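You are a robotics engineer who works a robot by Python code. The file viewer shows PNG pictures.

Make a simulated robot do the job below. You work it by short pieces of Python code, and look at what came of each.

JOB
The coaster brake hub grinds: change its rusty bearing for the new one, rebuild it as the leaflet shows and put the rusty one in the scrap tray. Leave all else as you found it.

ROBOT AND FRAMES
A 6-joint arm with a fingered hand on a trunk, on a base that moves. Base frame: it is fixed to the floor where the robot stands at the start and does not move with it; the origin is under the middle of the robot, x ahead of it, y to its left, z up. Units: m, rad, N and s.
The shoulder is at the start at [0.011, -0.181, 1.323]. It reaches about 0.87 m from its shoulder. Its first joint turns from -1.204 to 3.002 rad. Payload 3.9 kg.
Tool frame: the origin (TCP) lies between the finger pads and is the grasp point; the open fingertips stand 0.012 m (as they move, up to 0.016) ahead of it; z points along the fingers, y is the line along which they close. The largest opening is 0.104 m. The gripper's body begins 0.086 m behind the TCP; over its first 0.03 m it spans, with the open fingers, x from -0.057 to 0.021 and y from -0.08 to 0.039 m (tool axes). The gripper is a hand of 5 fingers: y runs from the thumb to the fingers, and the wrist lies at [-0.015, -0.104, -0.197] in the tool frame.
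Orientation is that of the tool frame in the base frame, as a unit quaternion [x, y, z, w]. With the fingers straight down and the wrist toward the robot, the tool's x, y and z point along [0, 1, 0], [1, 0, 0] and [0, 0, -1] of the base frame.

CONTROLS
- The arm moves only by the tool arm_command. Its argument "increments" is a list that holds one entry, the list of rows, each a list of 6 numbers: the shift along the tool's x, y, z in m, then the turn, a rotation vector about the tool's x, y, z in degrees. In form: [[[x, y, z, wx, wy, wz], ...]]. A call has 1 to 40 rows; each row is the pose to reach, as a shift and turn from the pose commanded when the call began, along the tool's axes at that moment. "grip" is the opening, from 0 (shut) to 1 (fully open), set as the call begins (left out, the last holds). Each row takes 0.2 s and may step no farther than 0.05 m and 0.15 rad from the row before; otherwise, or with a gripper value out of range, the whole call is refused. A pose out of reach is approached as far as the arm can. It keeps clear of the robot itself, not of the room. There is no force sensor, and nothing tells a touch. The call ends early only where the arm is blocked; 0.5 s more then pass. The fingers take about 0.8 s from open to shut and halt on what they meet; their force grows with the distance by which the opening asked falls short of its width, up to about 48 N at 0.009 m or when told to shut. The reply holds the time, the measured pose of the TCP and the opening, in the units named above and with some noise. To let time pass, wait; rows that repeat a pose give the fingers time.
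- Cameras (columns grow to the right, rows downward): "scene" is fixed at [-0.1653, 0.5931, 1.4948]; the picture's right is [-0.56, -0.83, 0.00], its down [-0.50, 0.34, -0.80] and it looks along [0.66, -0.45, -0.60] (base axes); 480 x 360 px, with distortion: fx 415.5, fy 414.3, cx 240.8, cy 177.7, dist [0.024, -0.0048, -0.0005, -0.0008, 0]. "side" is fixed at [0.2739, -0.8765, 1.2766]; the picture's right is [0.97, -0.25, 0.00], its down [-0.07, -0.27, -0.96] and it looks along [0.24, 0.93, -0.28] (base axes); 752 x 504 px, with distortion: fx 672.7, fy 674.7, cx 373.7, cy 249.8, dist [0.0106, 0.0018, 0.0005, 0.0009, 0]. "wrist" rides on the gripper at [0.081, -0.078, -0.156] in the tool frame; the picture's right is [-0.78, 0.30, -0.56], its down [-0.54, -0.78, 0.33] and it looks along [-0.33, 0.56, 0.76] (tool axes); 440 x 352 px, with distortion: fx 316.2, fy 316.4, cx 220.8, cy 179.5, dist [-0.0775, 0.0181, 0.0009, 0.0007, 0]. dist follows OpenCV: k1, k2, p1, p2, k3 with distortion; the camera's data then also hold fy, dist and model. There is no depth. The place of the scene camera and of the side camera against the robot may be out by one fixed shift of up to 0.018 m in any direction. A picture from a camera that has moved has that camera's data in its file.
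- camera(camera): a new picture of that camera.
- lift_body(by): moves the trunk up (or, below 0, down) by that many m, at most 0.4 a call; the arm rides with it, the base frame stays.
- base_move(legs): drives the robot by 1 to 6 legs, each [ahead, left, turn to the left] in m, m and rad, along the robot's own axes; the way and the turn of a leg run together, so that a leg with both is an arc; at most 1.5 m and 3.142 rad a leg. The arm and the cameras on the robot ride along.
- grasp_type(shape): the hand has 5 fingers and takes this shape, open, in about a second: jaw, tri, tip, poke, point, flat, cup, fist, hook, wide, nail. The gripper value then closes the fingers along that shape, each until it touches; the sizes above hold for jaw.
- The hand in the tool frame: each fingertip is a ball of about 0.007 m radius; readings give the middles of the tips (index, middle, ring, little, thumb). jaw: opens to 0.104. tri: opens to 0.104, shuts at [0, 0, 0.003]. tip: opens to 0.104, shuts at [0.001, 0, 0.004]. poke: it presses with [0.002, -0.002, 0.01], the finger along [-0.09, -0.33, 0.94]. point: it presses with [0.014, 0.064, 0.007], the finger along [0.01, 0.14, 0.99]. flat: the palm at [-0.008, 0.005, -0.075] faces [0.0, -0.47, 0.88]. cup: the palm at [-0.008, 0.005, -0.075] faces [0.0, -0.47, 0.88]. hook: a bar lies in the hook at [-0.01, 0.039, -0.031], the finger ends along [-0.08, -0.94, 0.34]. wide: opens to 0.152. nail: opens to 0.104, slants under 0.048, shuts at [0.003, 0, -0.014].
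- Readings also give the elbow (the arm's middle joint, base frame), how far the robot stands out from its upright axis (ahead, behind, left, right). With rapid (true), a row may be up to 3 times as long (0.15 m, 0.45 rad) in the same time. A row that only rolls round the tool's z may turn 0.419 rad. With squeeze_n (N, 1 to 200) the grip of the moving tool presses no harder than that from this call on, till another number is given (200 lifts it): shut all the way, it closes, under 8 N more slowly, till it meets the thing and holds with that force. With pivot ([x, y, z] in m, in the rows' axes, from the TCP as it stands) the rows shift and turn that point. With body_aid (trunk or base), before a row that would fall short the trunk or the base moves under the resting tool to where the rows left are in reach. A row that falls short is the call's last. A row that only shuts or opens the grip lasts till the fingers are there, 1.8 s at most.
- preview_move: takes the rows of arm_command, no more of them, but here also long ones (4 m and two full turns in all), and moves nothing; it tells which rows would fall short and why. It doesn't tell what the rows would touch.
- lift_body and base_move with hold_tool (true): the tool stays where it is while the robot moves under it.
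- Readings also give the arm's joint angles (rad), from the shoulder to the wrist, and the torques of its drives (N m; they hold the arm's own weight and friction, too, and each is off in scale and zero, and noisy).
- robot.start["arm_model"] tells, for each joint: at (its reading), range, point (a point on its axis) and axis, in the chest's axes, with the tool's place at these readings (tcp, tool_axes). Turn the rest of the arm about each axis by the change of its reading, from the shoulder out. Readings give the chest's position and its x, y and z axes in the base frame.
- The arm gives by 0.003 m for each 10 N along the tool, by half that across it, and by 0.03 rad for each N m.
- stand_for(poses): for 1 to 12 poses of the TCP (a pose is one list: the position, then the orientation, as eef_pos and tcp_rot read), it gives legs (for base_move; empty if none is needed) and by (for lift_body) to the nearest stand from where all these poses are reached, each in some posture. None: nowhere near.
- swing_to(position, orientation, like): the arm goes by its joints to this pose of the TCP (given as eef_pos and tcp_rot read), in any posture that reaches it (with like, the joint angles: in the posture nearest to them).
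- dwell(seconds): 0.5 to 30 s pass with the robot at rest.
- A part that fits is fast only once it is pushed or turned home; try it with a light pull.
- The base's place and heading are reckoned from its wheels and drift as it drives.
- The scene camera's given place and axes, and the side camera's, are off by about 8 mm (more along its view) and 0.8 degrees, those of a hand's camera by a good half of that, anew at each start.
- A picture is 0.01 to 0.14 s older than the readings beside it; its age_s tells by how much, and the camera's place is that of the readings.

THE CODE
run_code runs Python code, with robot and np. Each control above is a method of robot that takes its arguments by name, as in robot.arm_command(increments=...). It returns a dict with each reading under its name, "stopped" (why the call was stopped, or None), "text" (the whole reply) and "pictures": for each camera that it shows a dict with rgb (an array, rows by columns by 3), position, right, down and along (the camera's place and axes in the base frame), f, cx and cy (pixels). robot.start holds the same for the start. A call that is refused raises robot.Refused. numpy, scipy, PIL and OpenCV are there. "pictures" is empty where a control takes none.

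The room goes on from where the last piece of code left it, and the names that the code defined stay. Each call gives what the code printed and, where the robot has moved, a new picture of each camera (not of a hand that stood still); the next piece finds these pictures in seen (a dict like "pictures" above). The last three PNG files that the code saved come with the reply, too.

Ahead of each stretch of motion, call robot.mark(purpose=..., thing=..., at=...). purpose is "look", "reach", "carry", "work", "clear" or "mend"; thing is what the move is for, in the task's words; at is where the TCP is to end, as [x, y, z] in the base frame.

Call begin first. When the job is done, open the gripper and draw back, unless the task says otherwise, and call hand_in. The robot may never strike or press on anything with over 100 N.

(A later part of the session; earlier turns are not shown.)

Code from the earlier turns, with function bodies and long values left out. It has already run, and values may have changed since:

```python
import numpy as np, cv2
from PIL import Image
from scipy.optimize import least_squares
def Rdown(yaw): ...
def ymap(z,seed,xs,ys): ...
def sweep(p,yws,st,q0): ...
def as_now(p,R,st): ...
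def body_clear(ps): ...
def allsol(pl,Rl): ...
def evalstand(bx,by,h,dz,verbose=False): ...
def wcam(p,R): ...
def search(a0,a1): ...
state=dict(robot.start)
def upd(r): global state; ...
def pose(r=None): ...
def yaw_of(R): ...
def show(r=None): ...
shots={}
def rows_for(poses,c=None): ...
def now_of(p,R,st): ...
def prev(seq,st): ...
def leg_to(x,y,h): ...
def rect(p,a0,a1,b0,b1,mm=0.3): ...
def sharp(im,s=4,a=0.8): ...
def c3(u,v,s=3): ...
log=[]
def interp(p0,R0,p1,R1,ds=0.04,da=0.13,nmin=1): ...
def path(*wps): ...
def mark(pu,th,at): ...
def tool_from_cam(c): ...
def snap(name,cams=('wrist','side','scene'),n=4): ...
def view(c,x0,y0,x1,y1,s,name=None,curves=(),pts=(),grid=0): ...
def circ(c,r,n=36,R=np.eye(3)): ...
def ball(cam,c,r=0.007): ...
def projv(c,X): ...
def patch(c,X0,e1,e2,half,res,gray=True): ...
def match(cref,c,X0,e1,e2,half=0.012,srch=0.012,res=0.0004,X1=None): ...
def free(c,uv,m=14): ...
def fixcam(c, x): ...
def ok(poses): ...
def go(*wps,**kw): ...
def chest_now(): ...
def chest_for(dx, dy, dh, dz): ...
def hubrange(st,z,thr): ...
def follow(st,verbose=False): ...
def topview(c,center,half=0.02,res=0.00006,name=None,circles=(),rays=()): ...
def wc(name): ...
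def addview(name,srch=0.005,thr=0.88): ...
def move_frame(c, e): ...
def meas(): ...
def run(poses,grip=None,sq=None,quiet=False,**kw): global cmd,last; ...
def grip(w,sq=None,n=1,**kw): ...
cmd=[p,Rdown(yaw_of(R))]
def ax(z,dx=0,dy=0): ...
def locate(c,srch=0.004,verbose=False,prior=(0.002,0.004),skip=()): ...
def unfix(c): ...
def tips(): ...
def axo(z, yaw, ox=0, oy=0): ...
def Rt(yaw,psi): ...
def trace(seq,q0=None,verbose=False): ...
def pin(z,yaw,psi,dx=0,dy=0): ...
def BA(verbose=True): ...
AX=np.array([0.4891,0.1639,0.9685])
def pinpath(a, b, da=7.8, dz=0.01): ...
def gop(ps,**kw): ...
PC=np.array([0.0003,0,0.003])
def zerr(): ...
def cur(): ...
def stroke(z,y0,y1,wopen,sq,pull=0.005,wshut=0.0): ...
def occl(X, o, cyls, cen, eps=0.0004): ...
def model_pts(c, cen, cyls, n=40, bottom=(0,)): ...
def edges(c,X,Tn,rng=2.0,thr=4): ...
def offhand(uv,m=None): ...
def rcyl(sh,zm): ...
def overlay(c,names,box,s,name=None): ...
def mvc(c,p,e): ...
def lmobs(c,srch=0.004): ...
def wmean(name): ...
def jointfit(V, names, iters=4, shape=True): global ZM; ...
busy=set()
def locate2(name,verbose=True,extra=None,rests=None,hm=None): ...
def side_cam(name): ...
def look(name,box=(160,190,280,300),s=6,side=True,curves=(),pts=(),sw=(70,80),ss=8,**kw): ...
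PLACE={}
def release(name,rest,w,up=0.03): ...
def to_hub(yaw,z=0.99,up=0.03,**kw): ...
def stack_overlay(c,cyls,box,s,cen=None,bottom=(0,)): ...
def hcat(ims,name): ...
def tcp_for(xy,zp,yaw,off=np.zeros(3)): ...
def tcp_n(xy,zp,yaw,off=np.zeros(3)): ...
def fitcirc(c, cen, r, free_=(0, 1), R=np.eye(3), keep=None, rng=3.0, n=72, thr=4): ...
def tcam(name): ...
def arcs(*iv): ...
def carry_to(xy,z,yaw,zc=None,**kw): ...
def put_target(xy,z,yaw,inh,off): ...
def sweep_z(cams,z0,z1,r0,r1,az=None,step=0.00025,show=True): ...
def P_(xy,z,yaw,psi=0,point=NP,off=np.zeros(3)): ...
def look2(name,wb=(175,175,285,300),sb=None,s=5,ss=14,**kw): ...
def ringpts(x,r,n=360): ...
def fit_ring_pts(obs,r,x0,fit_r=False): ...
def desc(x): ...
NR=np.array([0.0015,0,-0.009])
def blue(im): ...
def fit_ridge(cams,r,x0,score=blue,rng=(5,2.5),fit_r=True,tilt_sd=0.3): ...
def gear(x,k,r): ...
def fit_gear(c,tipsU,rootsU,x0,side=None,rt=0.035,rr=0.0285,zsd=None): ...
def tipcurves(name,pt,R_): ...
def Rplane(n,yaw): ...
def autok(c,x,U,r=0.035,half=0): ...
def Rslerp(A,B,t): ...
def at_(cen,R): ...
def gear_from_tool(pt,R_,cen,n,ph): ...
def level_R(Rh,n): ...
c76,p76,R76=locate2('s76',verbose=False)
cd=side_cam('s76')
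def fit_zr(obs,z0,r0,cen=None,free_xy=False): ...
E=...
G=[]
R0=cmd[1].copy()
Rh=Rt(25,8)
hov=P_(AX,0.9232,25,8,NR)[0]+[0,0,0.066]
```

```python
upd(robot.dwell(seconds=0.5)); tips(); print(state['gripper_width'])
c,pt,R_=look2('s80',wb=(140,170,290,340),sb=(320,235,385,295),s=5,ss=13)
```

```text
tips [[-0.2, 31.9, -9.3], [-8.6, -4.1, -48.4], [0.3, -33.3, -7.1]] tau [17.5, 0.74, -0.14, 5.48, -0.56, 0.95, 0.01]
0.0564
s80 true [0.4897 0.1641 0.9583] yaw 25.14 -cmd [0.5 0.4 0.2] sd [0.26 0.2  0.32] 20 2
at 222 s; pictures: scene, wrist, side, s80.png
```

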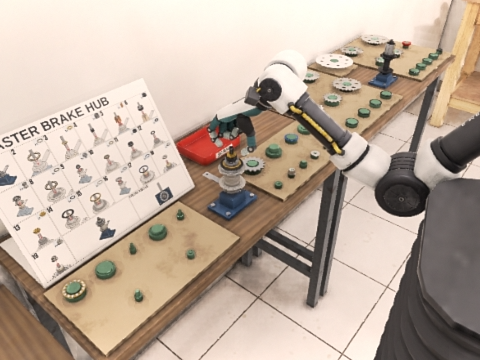

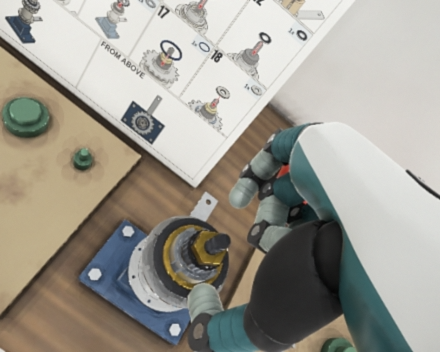

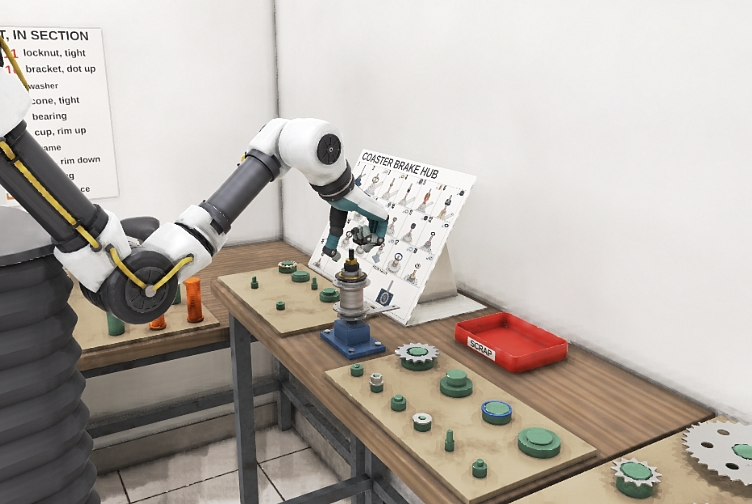

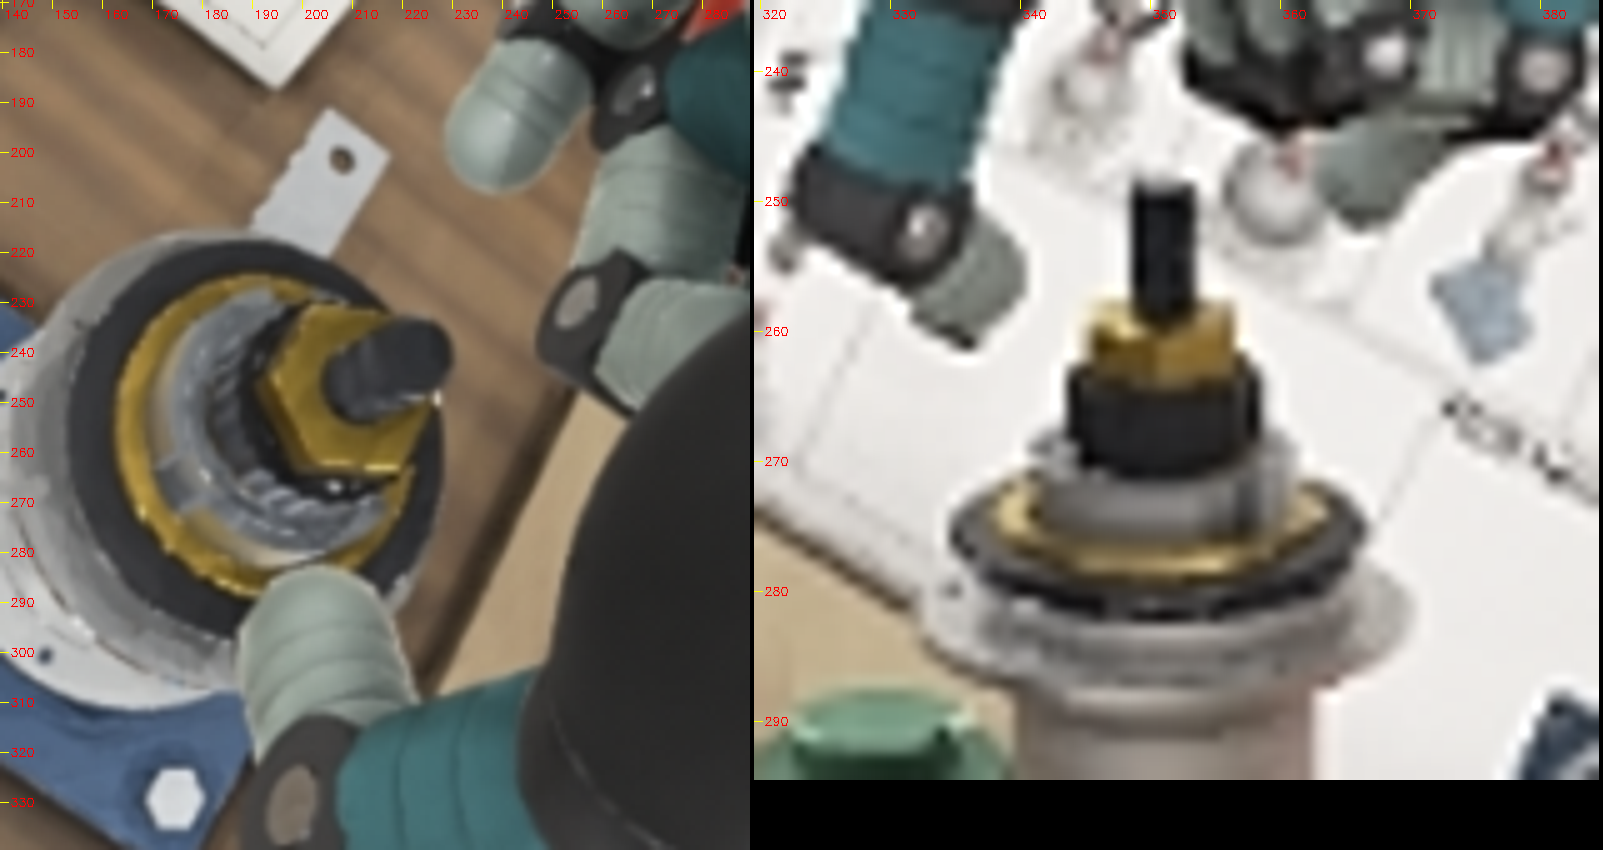

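```python
def fingers_side(name,s=16,half=(38,22)):
    c,pt,R_=locate2(name,verbose=False); cd=side_cam(name); ft=np.array(shots[name]['state']['fingertips']); G=[]
    for i in (0,4):
        a=np.linspace(0,2*np.pi,24); G.append((pt+(ft[i]+0.007*np.c_[0*a,np.cos(a),np.sin(a)])@R_.T,(255,0,0)))
    for z in (-0.005,0.0):
        G.append((pt+np.array([[0,y,z] for y in np.arange(-0.04,0.0401,0.005)])@R_.T,(0,255,0)))
    u=projv(cd,pt-R_[:,2]*0.008).round().astype(int)
    print(name,'yaw',yaw_of(R_).round(1),(ft[[0,4]]*1e3).round(1).tolist())
    return view(cd,u[0]-half[0],u[1]-half[1],u[0]+half[0],u[1]+half[1],s,curves=G,grid=5)
ims=[fingers_side(k) for k in ('s80','s47','s49')]
Image.fromarray(np.concatenate(ims,0)).save('o.png')
for k in ['s43','s44','s45','s46','s47','s48','s49']: print(k,shots[k]['state']['time_s'],shots[k]['state']['gripper_width'],shots[k]['cmd'][0],yaw_of(shots[k]['cmd'][1]))
```

```text
s80 yaw 25.1 [[-0.2, 31.9, -9.3], [0.3, -33.3, -7.1]]
s47 yaw -5.0 [[1.3, 23.0, -14.0], [2.2, -27.3, -15.6]]
s49 yaw 20.3 [[0.1, 55.7, 3.6], [1.0, -57.6, 1.6]]
s43 145.8 0.0473 [0.4893 0.1622 0.9211] 19.999999999999996
s44 147.2 0.0348 [0.4893 0.1622 0.9211] 19.999999999999996
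s45 148.5 0.0249 [0.4893 0.1622 0.9321] 19.999999999999996
s46 151.1 0.0456 [0.489  0.1632 0.9319] -4.999999999999995
s47 153.7 0.0337 [0.489  0.1622 0.9199] -5.0
s48 155.0 0.0269 [0.489  0.1622 0.9309] -5.0
s49 158.9 0.0993 [0.4891 0.1639 0.985 ] 20.0
at 222 s; pictures: none, as the robot has not moved
```

View o.png

```text
The path o.png is not an absolute path, it should start with `/`. Maybe you meant /o.png?
```

```python
ims=[fingers_side(k) for k in ('s80','s46')]
Image.fromarray(np.concatenate(ims,0)).save('f1.png')
```

```text
s80 yaw 25.1 [[-0.2, 31.9, -9.3], [0.3, -33.3, -7.1]]
s46 yaw -5.1 [[0.9, 30.2, -14.1], [0.6, -31.3, -14.8]]
at 222 s; pictures: f1.png
```

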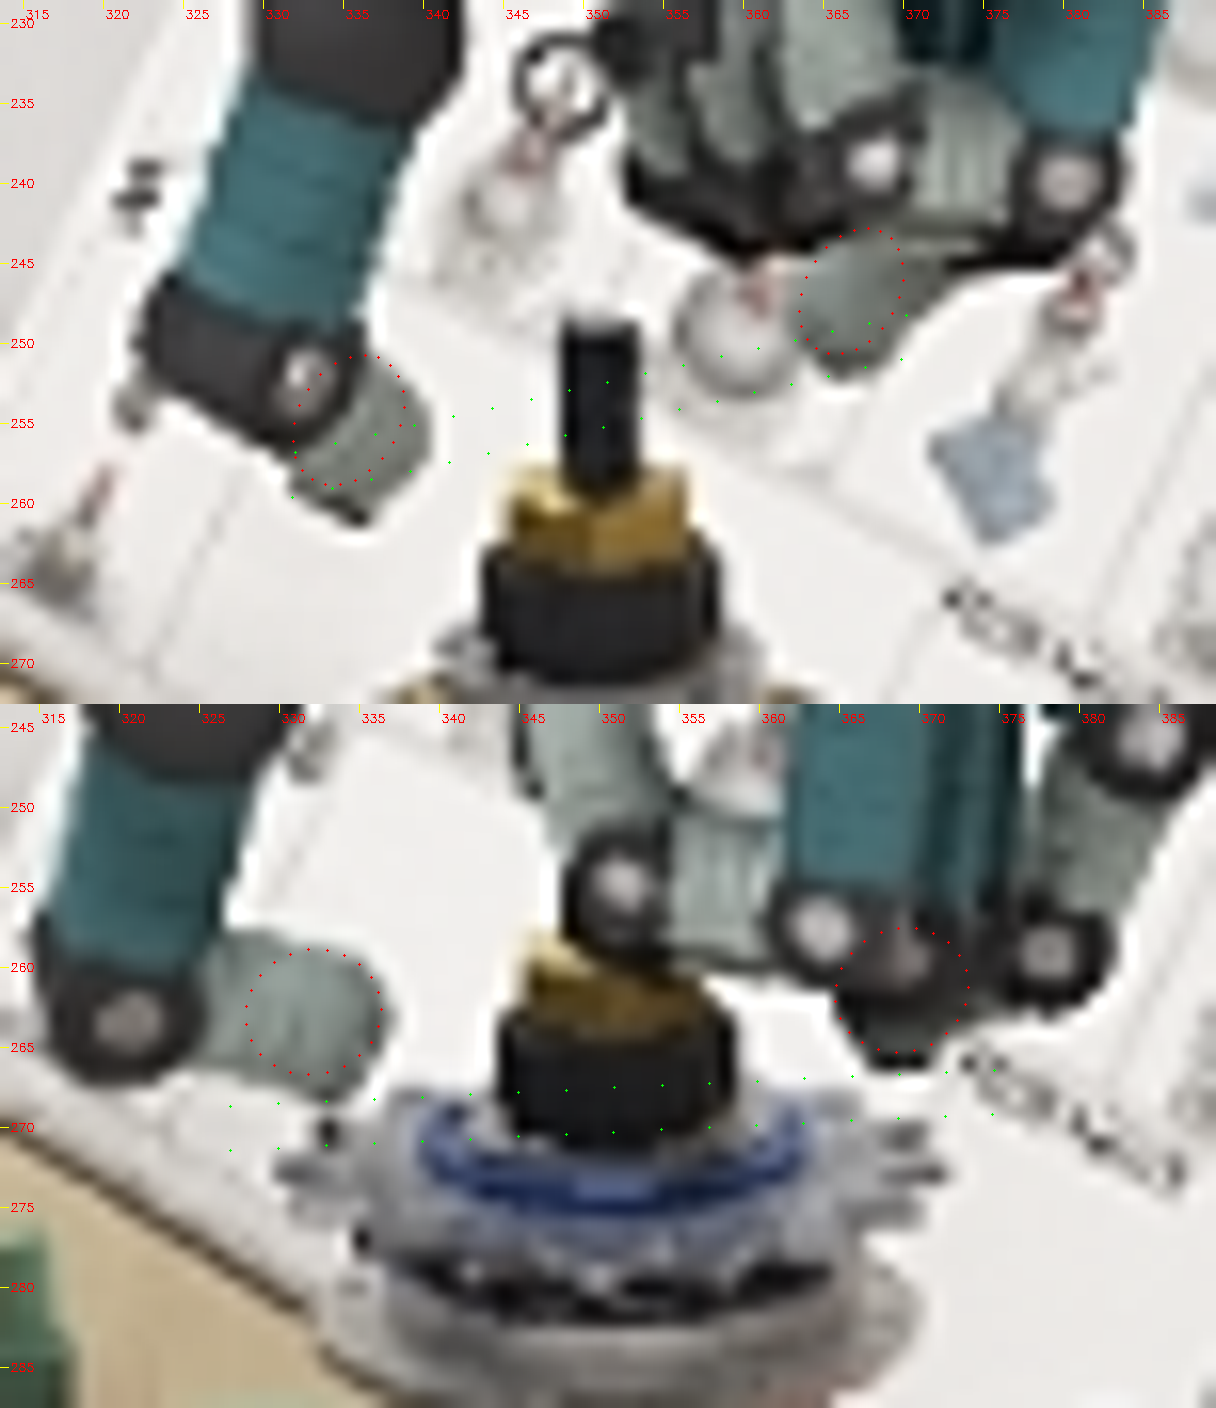

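```python
off=pt-cmd[0]
CAPI=np.array([0.001,-0.0005,-0.007])
p,R=P_(AX,0.9232,25,8,CAPI,off)
mark('reach','dust cap',p)
go((p+[0,0,0.02],R,0.012),(p+[0,0,0.007],R,0.007),grip=0.051,sq=200)
c,pt,R_=look2('s81',wb=(160,170,290,310),sb=(320,245,385,295),s=6,ss=13); tips()
print('cap centre in tool',(R_.T@(ax(0.9232)-pt)*1e3).round(1))
```

```text
t223.8 [0.491  0.1636 0.9276] yaw 25.2 err [ 1.9 -0.1  4.6] [ 0.09 -0.1   0.17] w50.6 I [ -0.8  33.  -12.5] T [  0.4 -32.6 -12.8] 
s81 true [0.4905 0.1634 0.9275] yaw 25.17 -cmd [ 1.5 -0.2  4.6] sd [0.21 0.15 0.25] 16 2
tips [[-0.8, 33.0, -12.5], [-9.0, -3.7, -48.9], [0.4, -32.6, -12.8]] tau [12.45, -0.33, 0.0, 3.92, -0.06, -0.02, 0.0]
cap centre in tool [ 0.4 -1.1  4.4]
at 224 s; pictures: scene, wrist, side, s81.png
```

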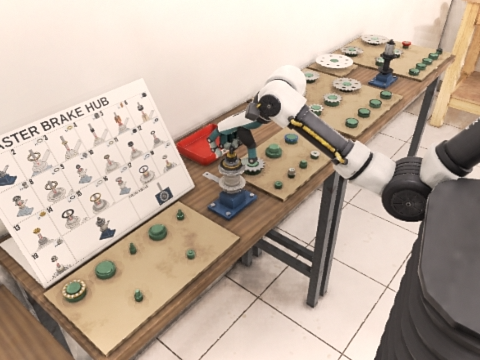

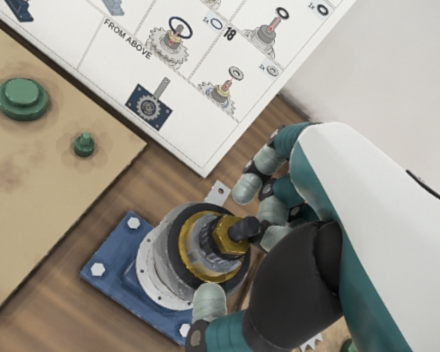

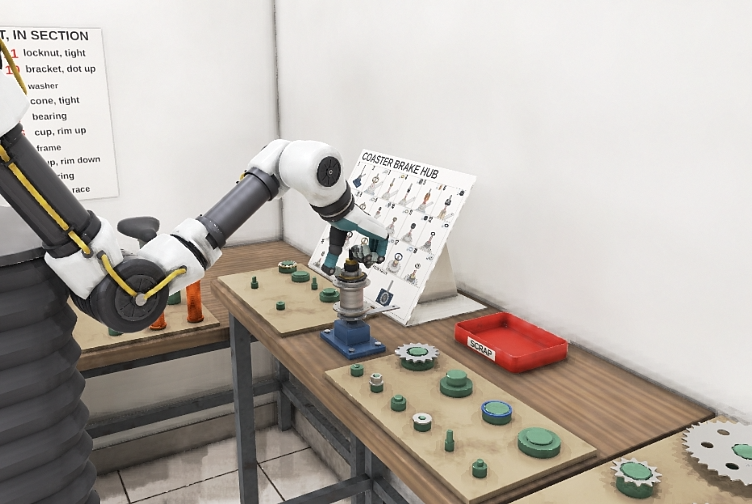

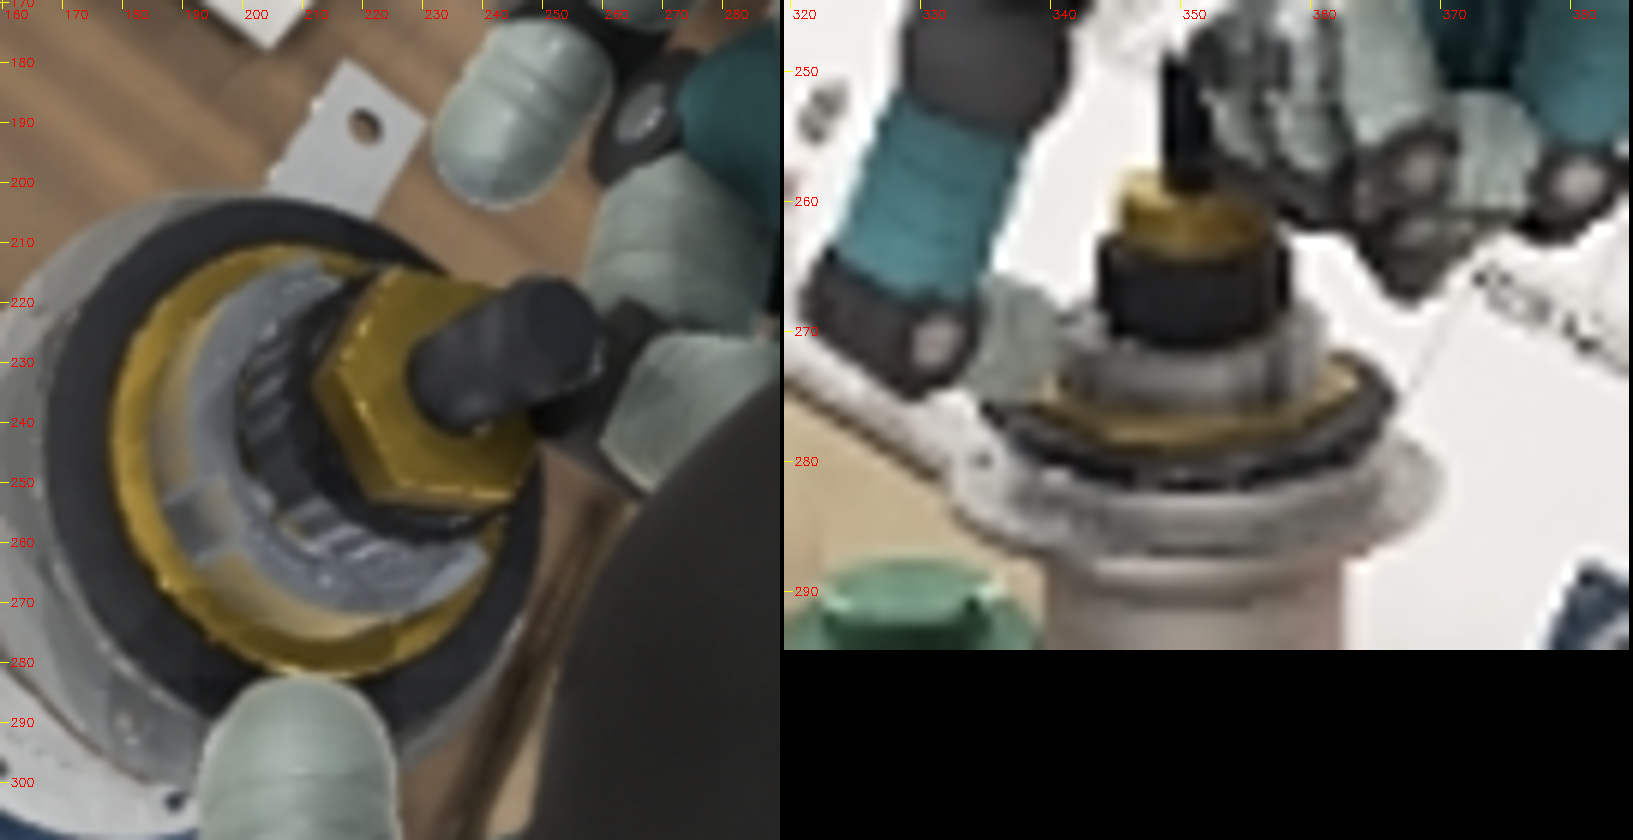

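```python
for l in log:
    if len(l)>9 and (145<l[0]<156 or l[0]>221):
        top=l[4].T@(ax(0.9695)-l[3])
        print('%.1f'%l[0],'zerr %.1f'%((l[3][2]-l[1][2])*1e3),'w %.1f'%(l[5]*1e3),'axle top in tool',(top*1e3).round(1),'up',(l[4].T@[0,0,1]).round(3),'M',(np.array(l[9][1])*1e3).round(1),'tau',l[7][:6])
ims=[]
for k in ('s43','s81'):
    c_,p_,R__=locate2(k,verbose=False); print(k,(R__.T@(ax(0.9695)-p_)*1e3).round(1))
    ims.append(view(c_,215,175,310,270,8,grid=10))
hcat(ims,'f2.png')
```

```text
145.8 zerr 3.2 w 47.3 axle top in tool [  7.4  -0.1 -44.6] up [ 0.104  0.004 -0.995] M [ -8.8  -3.9 -49.4] tau [13.54, -1.87, -0.13, 4.2, 0.35, 0.19]
147.2 zerr 2.5 w 34.8 axle top in tool [  6.9   0.1 -45.4] up [ 0.106  0.002 -0.994] M [ -8.8  -4.2 -52. ] tau [14.61, -2.48, -0.12, 3.93, 0.13, 0.27]
148.5 zerr 0.5 w 24.9 axle top in tool [  5.3   0.3 -36.6] up [ 0.104 -0.002 -0.995] M [ -9.8  -1.6 -58.1] tau [15.95, -0.02, -0.03, 5.4, -0.45, 0.07]
149.9 zerr 0.9 w 45.6 axle top in tool [  4.8   0.8 -36.2] up [ 0.103 -0.003 -0.995] M [ -8.8  -4.3 -47.6] tau [17.4, -0.2, -0.12, 5.66, -0.66, 0.91]
151.1 zerr -0.4 w 45.6 axle top in tool [  3.6   1.6 -37.9] up [ 0.106 -0.003 -0.994] M [ -9.8  -4.7 -46.6] tau [17.87, -1.65, -0.14, 5.32, -0.95, 0.92]
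152.2 zerr 4.3 w 45.6 axle top in tool [  9.6  -1.  -44.6] up [ 0.107  0.002 -0.994] M [ -8.1  -4.4 -49. ] tau [14.36, -3.88, -0.03, 4.16, 0.09, 0.59]
153.7 zerr 4.3 w 33.7 axle top in tool [  9.4  -1.1 -44.6] up [ 0.108  0.002 -0.994] M [ -9.4  -2.5 -49.2] tau [14.95, -3.69, -0.06, 3.8, 0.32, 0.53]
155.0 zerr -0.3 w 26.9 axle top in tool [  4.4  -1.1 -38.7] up [ 0.106 -0.002 -0.994] M [ -7.9  -3.9 -52.1] tau [17.15, -1.85, 0.02, 5.42, -0.6, 0.25]
221.9 zerr 0.0 w 63.0 axle top in tool [  0.9  -1.1 -11.4] up [ 0.139 -0.004 -0.99 ] M [ -8.5  -4.3 -47.6] tau [17.65, 0.93, -0.16, 5.36, -0.54, 1.05]
223.8 zerr 4.6 w 50.6 axle top in tool [  6.9  -1.5 -41.4] up [ 0.14   0.002 -0.99 ] M [ -9.   -3.7 -48.9] tau [12.45, -0.33, 0.0, 3.92, -0.06, -0.02]
s43 [  8.   -0.5 -43.7]
s81 [  6.8  -1.  -41.4]
at 224 s; pictures: f2.png
```

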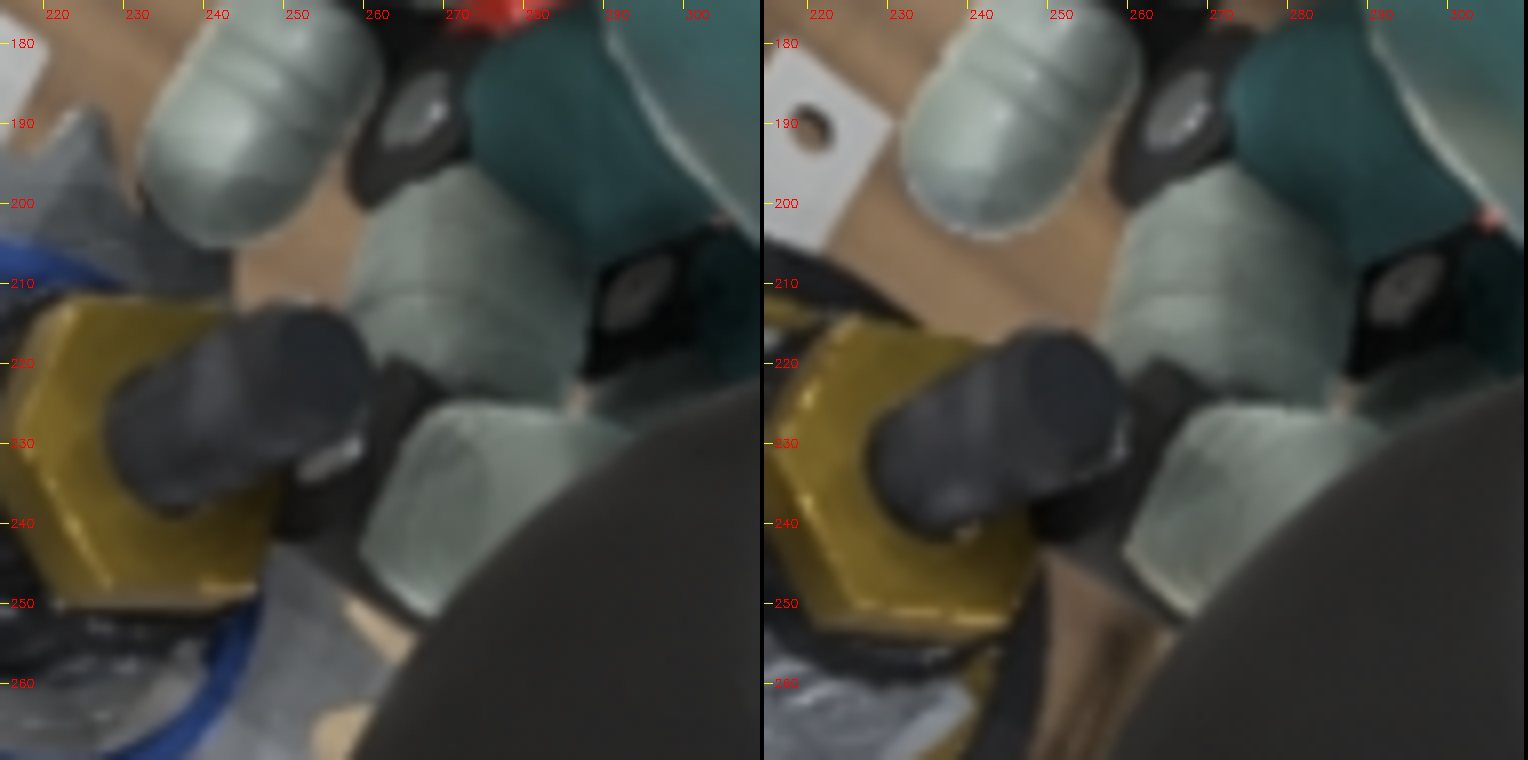

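```python
for l in log:
    if 40<l[0]<68:
        R=l[2]; y=yaw_of(R); M=Rdown(y).T@R; psi=np.degrees(np.arctan2(M[0,2],M[2,2]))
        s='%.1f pinch %s yaw %.0f psi %.0f zerr %.1f w %.1f'%(l[0],(l[1]+R@PC).round(4),y,psi,(l[3][2]-l[1][2])*1e3,l[5]*1e3)
        if len(l)>9: s+=' I %s T %s'%((np.array(l[9][0])*1e3).round(1),(np.array(l[9][4])*1e3).round(1))
        print(s)
c79,p79,R79=locate2('s79',verbose=False); cd=side_cam('s79')
hcat([view(c,195,200,265,270,11,grid=5),view(c79,175,215,240,280,11,grid=5)],'f1.png')
view(cd,333,243,368,283,24,'f2.png',grid=5);
```

```text
40.1 pinch [0.4891 0.1637 0.9616] yaw -5 psi 55 zerr -0.3 w 30.2 I [ 1.3 15.8  3.4] T [  0.7 -18.    2.6]
41.1 pinch [0.4891 0.1637 0.9616] yaw -5 psi 55 zerr 1.5 w 18.5 I [ 0.8 15.4  2. ] T [ 0.7 -9.2 -0.6]
42.4 pinch [0.4891 0.1637 0.9616] yaw 15 psi 55 zerr 0.9 w 18.4 I [ 0.8 15.4  2. ] T [ 0.4 -7.8 -0.5]
44.2 pinch [0.4892 0.1638 0.962 ] yaw 60 psi 55 zerr 0.7 w 16.1 I [ 1.4 11.   4. ] T [  0.  -14.1   2.2]
45.6 pinch [0.4892 0.1638 0.962 ] yaw 60 psi 55 zerr 0.6 w 25.3 I [-0.3 20.2  3.7] T [ -0.1 -21.4   2.3]
48.3 pinch [0.4891 0.1636 0.9622] yaw 0 psi 0 zerr -0.2 w 29.7 I [-0.6 21.3  3.8] T [ -0.1 -23.1   3.5]
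49.8 pinch [0.4891 0.1636 0.9622] yaw 0 psi 0 zerr 2.0 w 9.1 I [ 1.  11.   4.4] T [  0.3 -14.5   2.6]
51.5 pinch [0.4894 0.164  0.9622] yaw 120 psi 0 zerr 2.2 w 8.2 I [1.2 9.8 3.7] T [  0.6 -14.3   3.6]
52.2 pinch [0.4894 0.164  0.9672] yaw 120 psi 0 zerr -2.4 w 8.1 I [ 1.1 11.   4. ] T [  0.6 -14.3   3.6]
54.1 pinch [0.4891 0.1639 0.9618] yaw -4 psi 0 zerr -0.7 w 29.1 I [-0.7 21.3  4.5] T [ -0.4 -22.    2.8]
55.7 pinch [0.4891 0.1639 0.9618] yaw -4 psi 0 zerr 1.3 w 13.2 I [ 0.7 10.6  4.6] T [  0.  -14.1   1.8]
57.7 pinch [0.4891 0.1639 0.9673] yaw 118 psi 0 zerr -0.8 w 11.7 I [ 0.7 10.6  4.6] T [  0.9 -12.9   2. ]
59.6 pinch [0.4891 0.1639 0.962 ] yaw -6 psi 0 zerr 0.2 w 28.8 I [ 0.5 21.8  3.6] T [  0.3 -22.    1.7]
61.0 pinch [0.4891 0.1639 0.962 ] yaw -6 psi 0 zerr 1.7 w 10.7 I [ 1.2 11.   3.4] T [  0.5 -14.5   2.6]
62.9 pinch [0.4891 0.1639 0.968 ] yaw 119 psi 0 zerr -0.6 w 8.5 I [ 1.2 11.   3.4] T [  0.8 -12.4   3.3]
64.7 pinch [0.4891 0.1639 0.9622] yaw -6 psi 0 zerr 0.6 w 29.8 I [ 0.2 20.3  4. ] T [  0.  -21.9   3. ]
66.3 pinch [0.4891 0.1639 0.9622] yaw -6 psi 0 zerr 1.5 w 12.1 I [ 1.4 12.   2.2] T [ -0.5 -12.8   3.3]
at 224 s; pictures: f1.png, f2.png
```

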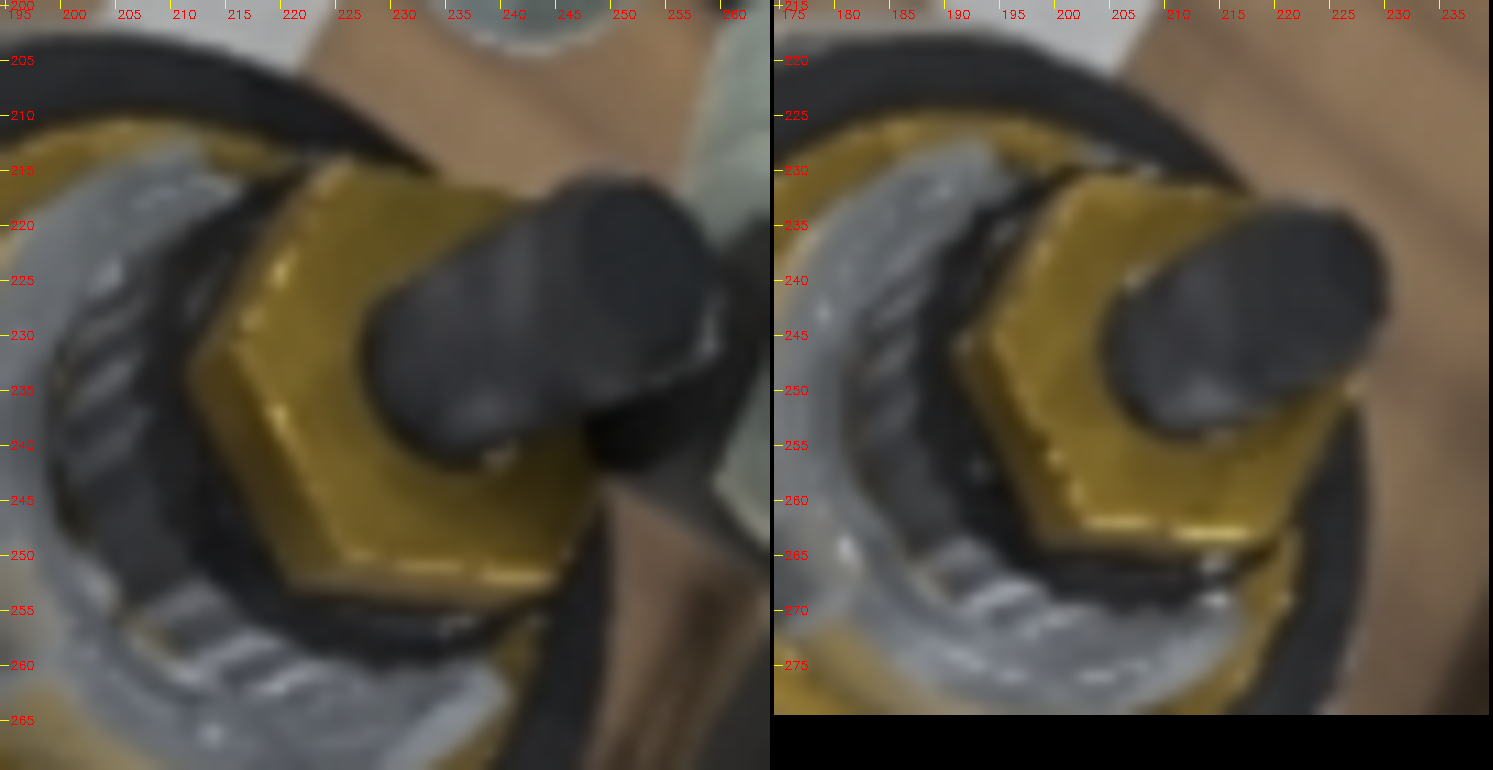

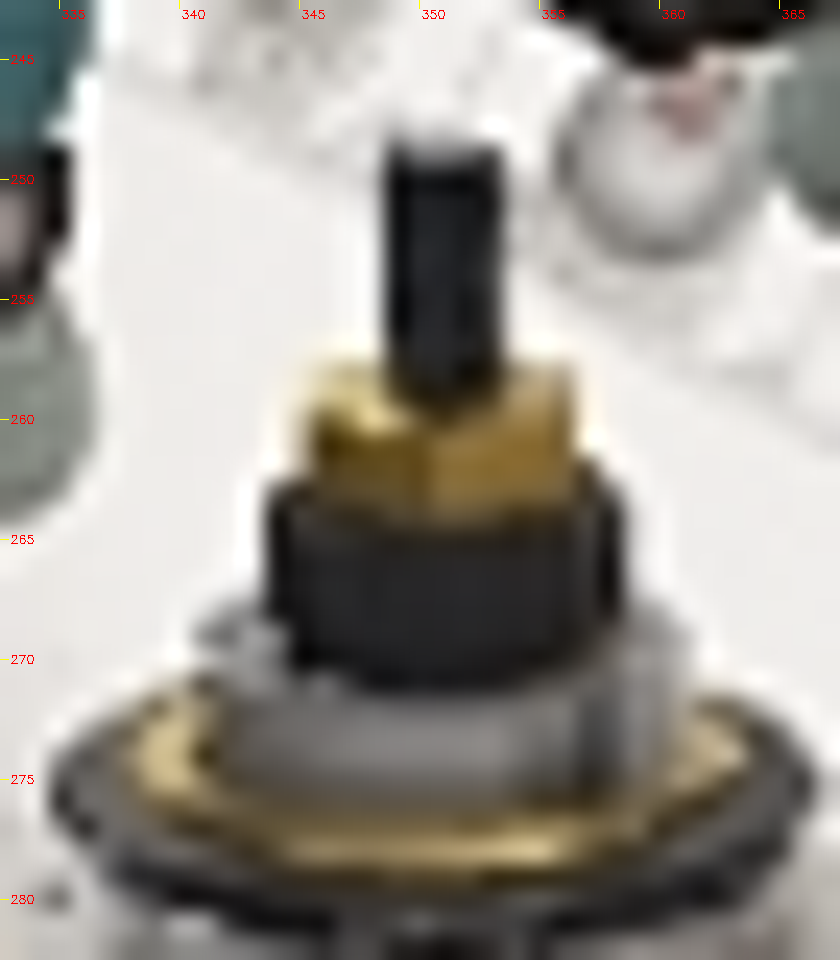

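```python
def fit_hex(obs,z0,r0,ph0,cen=None):
    cen=AX[:2] if cen is None else cen
    def P(x): a=np.radians(x[2]+30+60*np.arange(6)); return np.c_[cen[0]+x[3]+x[1]*np.cos(a),cen[1]+x[4]+x[1]*np.sin(a),x[0]+0*a]
    def f(x):
        o=[]
        for c,U in obs:
            uv=projv(c,P(x))
            for u in np.array(U,float): o+=list((uv[np.linalg.norm(uv-u,axis=1).argmin()]-u)/0.5)
        return np.r_[o,x[3:5]/0.0002]
    s=least_squares(f,[z0,r0,ph0,0,0],x_scale=[1e-3,1e-3,3,1e-3,1e-3]); return s.x.round(4),np.abs(s.fun).max().round(1)
print('top',fit_hex([(c,[(225.5,214),(215.3,230.5),(225.7,250),(245,252.5)]),(c79,[(202.5,231),(194,245.5),(202.5,262),(219,263.7),(227.5,250)])],0.952,0.0098,5))
print('bot',fit_hex([(c,[(211.5,233),(221,253.5),(240,255)]),(c79,[(191,247.5),(199,264.5)])],0.946,0.0098,5))
print('cone top',fit_zr([(c,[(207.5,235),(209.5,245),(215,254),(224,259),(235,260),(243,255),(210,224),(216,217)]),(c79,[(187,250),(190,260),(196,266),(206,269.5),(215,268),(189,240),(195,233)])],0.944,0.0125))
print('cone bottom',fit_zr([(c,[(199,238),(202,250),(208,259),(217,263),(201,227),(208,220)]),(c79,[(180.5,252),(184,263),(191,270),(200,273),(182,243),(188,236)])],0.934,0.0125))
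print('driver top',fit_zr([(c,[(192,238),(196,253),(205,264),(220,270.5),(233,268),(195,225),(204,216)]),(c79,[(174,252),(178,266),(188,277),(202,280),(214,275),(177,240),(186,231)])],0.934,0.017))
G=[(circ(ax(z),r,40),(255,0,0)) for z,r in [(0.952,0.0095),(0.9455,0.0105),(0.944,0.0125),(0.934,0.017)]]
view(cd,333,243,368,283,24,'f2.png',curves=G,grid=5);
```

```text
top (array([  0.9516,   0.0109, -15.0912,  -0.0001,  -0.    ]), np.float64(1.6))
bot (array([  0.9466,   0.0111, -14.6996,  -0.    ,  -0.0001]), np.float64(0.9))
cone top (array([ 0.9442,  0.0124, -0.    , -0.    ]), np.float64(2.0))
cone bottom (array([0.9355, 0.0132, 0.0001, 0.0004]), np.float64(1.8))
driver top (array([ 0.9343,  0.0166, -0.0001,  0.0003]), np.float64(2.4))
at 224 s; pictures: f2.png
```

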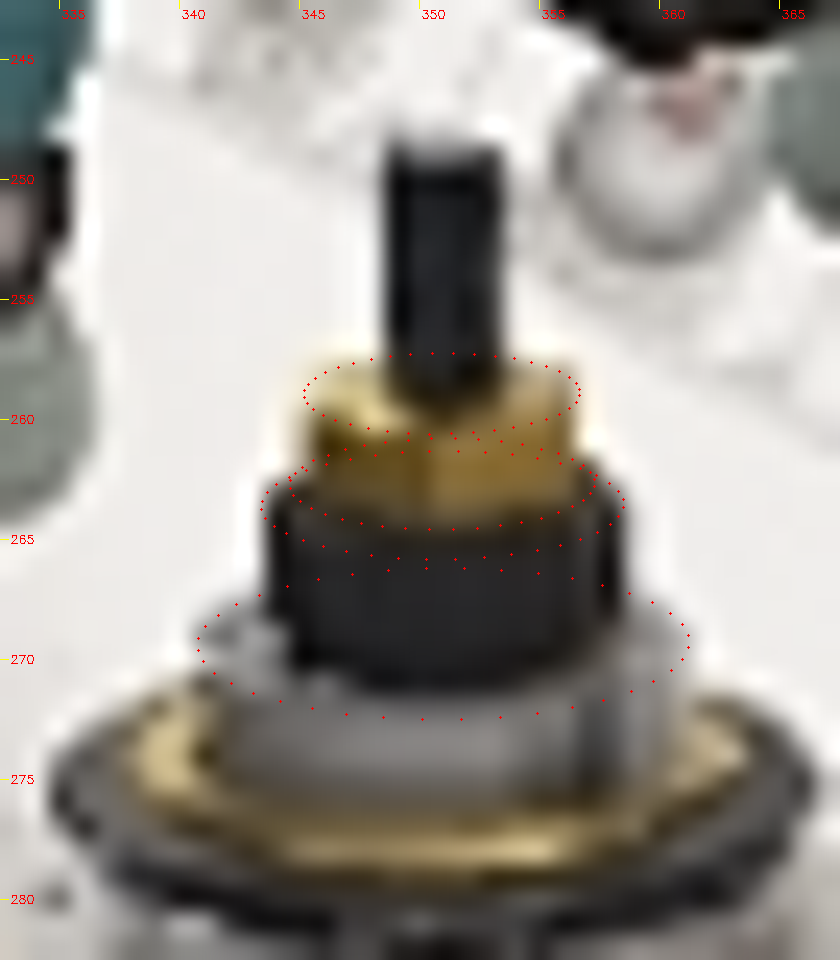

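```python
ims=[]
for k in ['s36','s42','s49','s56','s62','s71','s79']:
    try:
        c_,p_,R__=locate2(k,verbose=False); print(k,shots[k]['state']['time_s'])
        ims.append(topview(c_,ax(0.9516),0.016,0.00013,rays=(15,75,135,195,255,315)))
    except Exception as e: print(k,e)
hcat(ims,'f1.png')
```

```text
s36 131.6
s42 144.1
s49 158.9
s56 171.0
s62 185.7
s71 205.0
s79 221.9
at 224 s; pictures: f1.png
```

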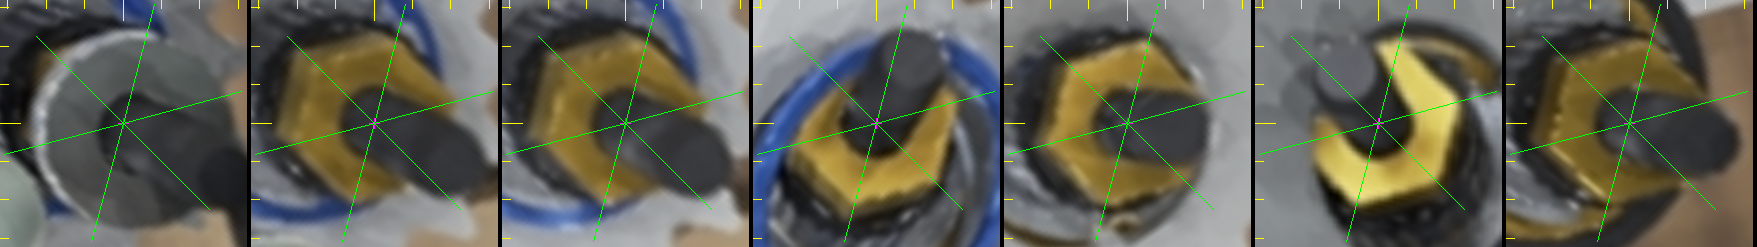

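```python
mark('mend','locknut',ax(0.975))
go((cmd[0]+[0,0,0.02],cmd[1],0.012),(pin(0.972,20,14)[0],Rt(20,14),0.018))
upd(robot.grasp_type(shape='tip'))
mark('reach','locknut',pin(0.9503,-5,55)[0])
gop(pinpath(cur(),(0.962,-5,55))+pinpath((0.962,-5,55),(0.9503,-5,55),dz=0.006),grip=0.032,sq=200)
c,pt,R_=look2('s82',wb=(165,195,265,295),sb=(325,240,380,290),s=7,ss=14); tips()
print('pinch true',pt+R_@PC,'axis',AX)
```

```text
t225.0 [0.4895 0.1633 0.9758] yaw 20.3 err [0.1 0.4 1. ] [0.24 0.11 0.28] w50.6 I [ -0.8  33.  -12.5] T [  0.4 -32.6 -12.8] 
t228.1 [0.489  0.1603 0.952 ] yaw -4.7 err [ 0.2 -0.9  0.3] [-0.07 -0.04  0.34] w33.8 I [ 0.1 22.5  4.4] T [  0.1 -24.3   2.8] 
s82 true [0.4889 0.1613 0.9525] yaw -4.52 -cmd [0.  0.  0.7] sd [0.23 0.13 0.26] 42 4
tips [[0.1, 22.5, 4.4], [-8.0, -3.9, -47.3], [0.1, -24.3, 2.8]] tau [11.87, 2.4, -0.17, 5.93, -0.6, 1.39, -0.06]
pinch true [0.4891 0.1639 0.951 ] axis [0.4891 0.1639 0.9685]
at 228 s; pictures: scene, wrist, side, s82.png
```

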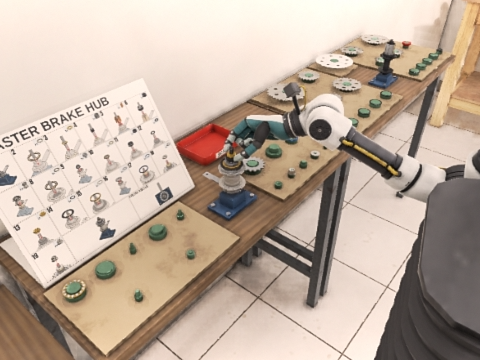

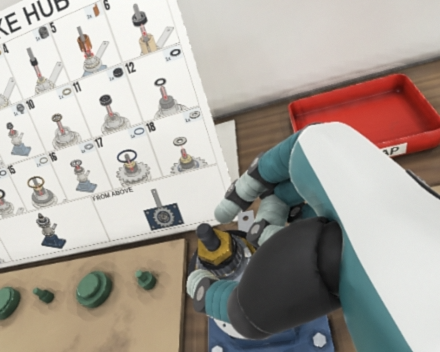

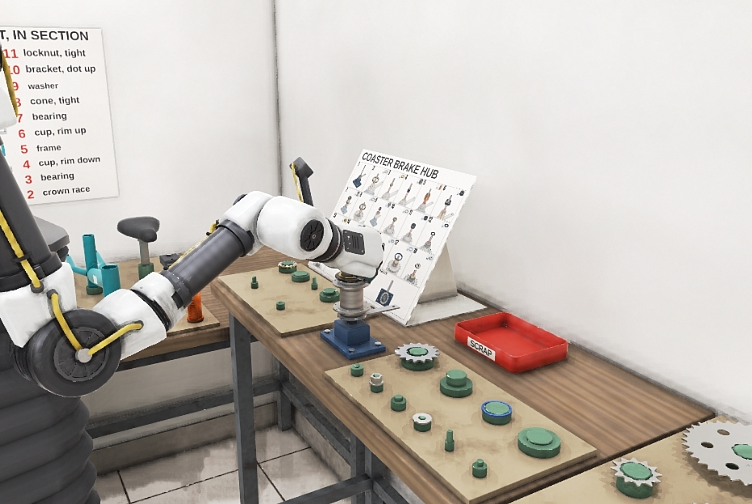

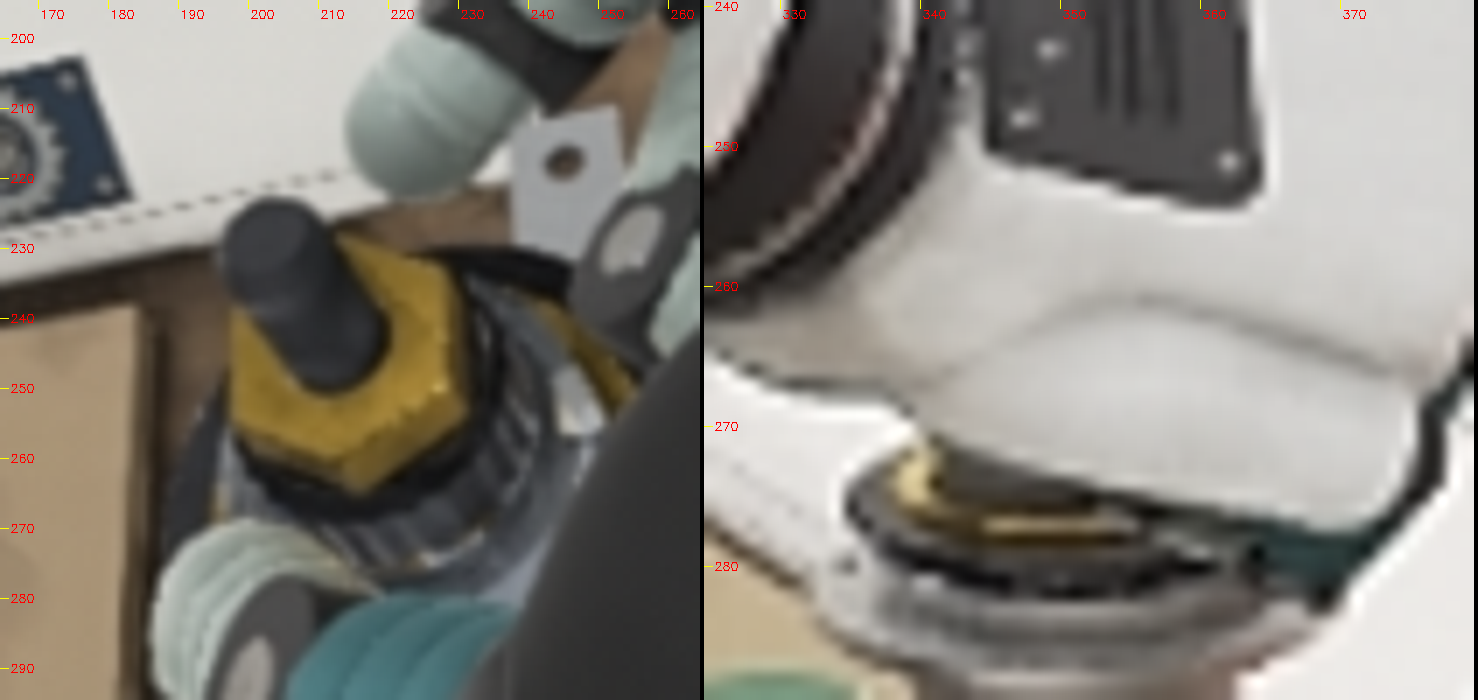

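```python
mark('work','locknut',pin(0.9492,60,55)[0])
gop([pin(0.9492,-5,55)],grip=0.028,quiet=True)
grip(0.010,200); tips()
gop(pinpath((0.9492,-5,55),(0.9492,25,55),da=6))
c,pt,R_=look2('s83',wb=(165,195,265,295),sb=(325,240,380,290),s=7,ss=14); tips()
topview(c,ax(0.9516),0.016,0.00006,'f1.png',rays=(15,75,135,195,255,315));
```

```text
t230.6 [0.4902 0.1613 0.9521] yaw -4.6 err [ 1.4 -0.   1.4] [-0.11 -0.12  0.36] w15.5 I [ 0.8 13.2  2.8] T [  1.  -13.9   1.6] 
tips [[0.8, 13.2, 2.8], [-8.0, -2.8, -52.6], [1.0, -13.9, 1.6]] tau [11.25, 2.71, -0.07, 5.67, -0.6, 1.06, -0.04]
t232.1 [0.4854 0.1706 0.9558] yaw 25.5 err [-4.8  9.1  5.1] [0.64 0.12 0.46] w10.8 I [3.  0.9 0.8] T [ 4.7 -4.5  0. ] 
s83 true [0.4862 0.1702 0.9549] yaw 25.51 -cmd [-4.   8.7  4.2] sd [0.26 0.15 0.26] 31 6
tips [[3.0, 0.9, 0.8], [-7.6, -2.3, -58.7], [4.7, -4.5, 0.0]] tau [10.55, 12.67, -0.19, 1.0, -3.14, 0.15, -0.38]
at 232 s; pictures: scene, wrist, side, s83.png, f1.png
```

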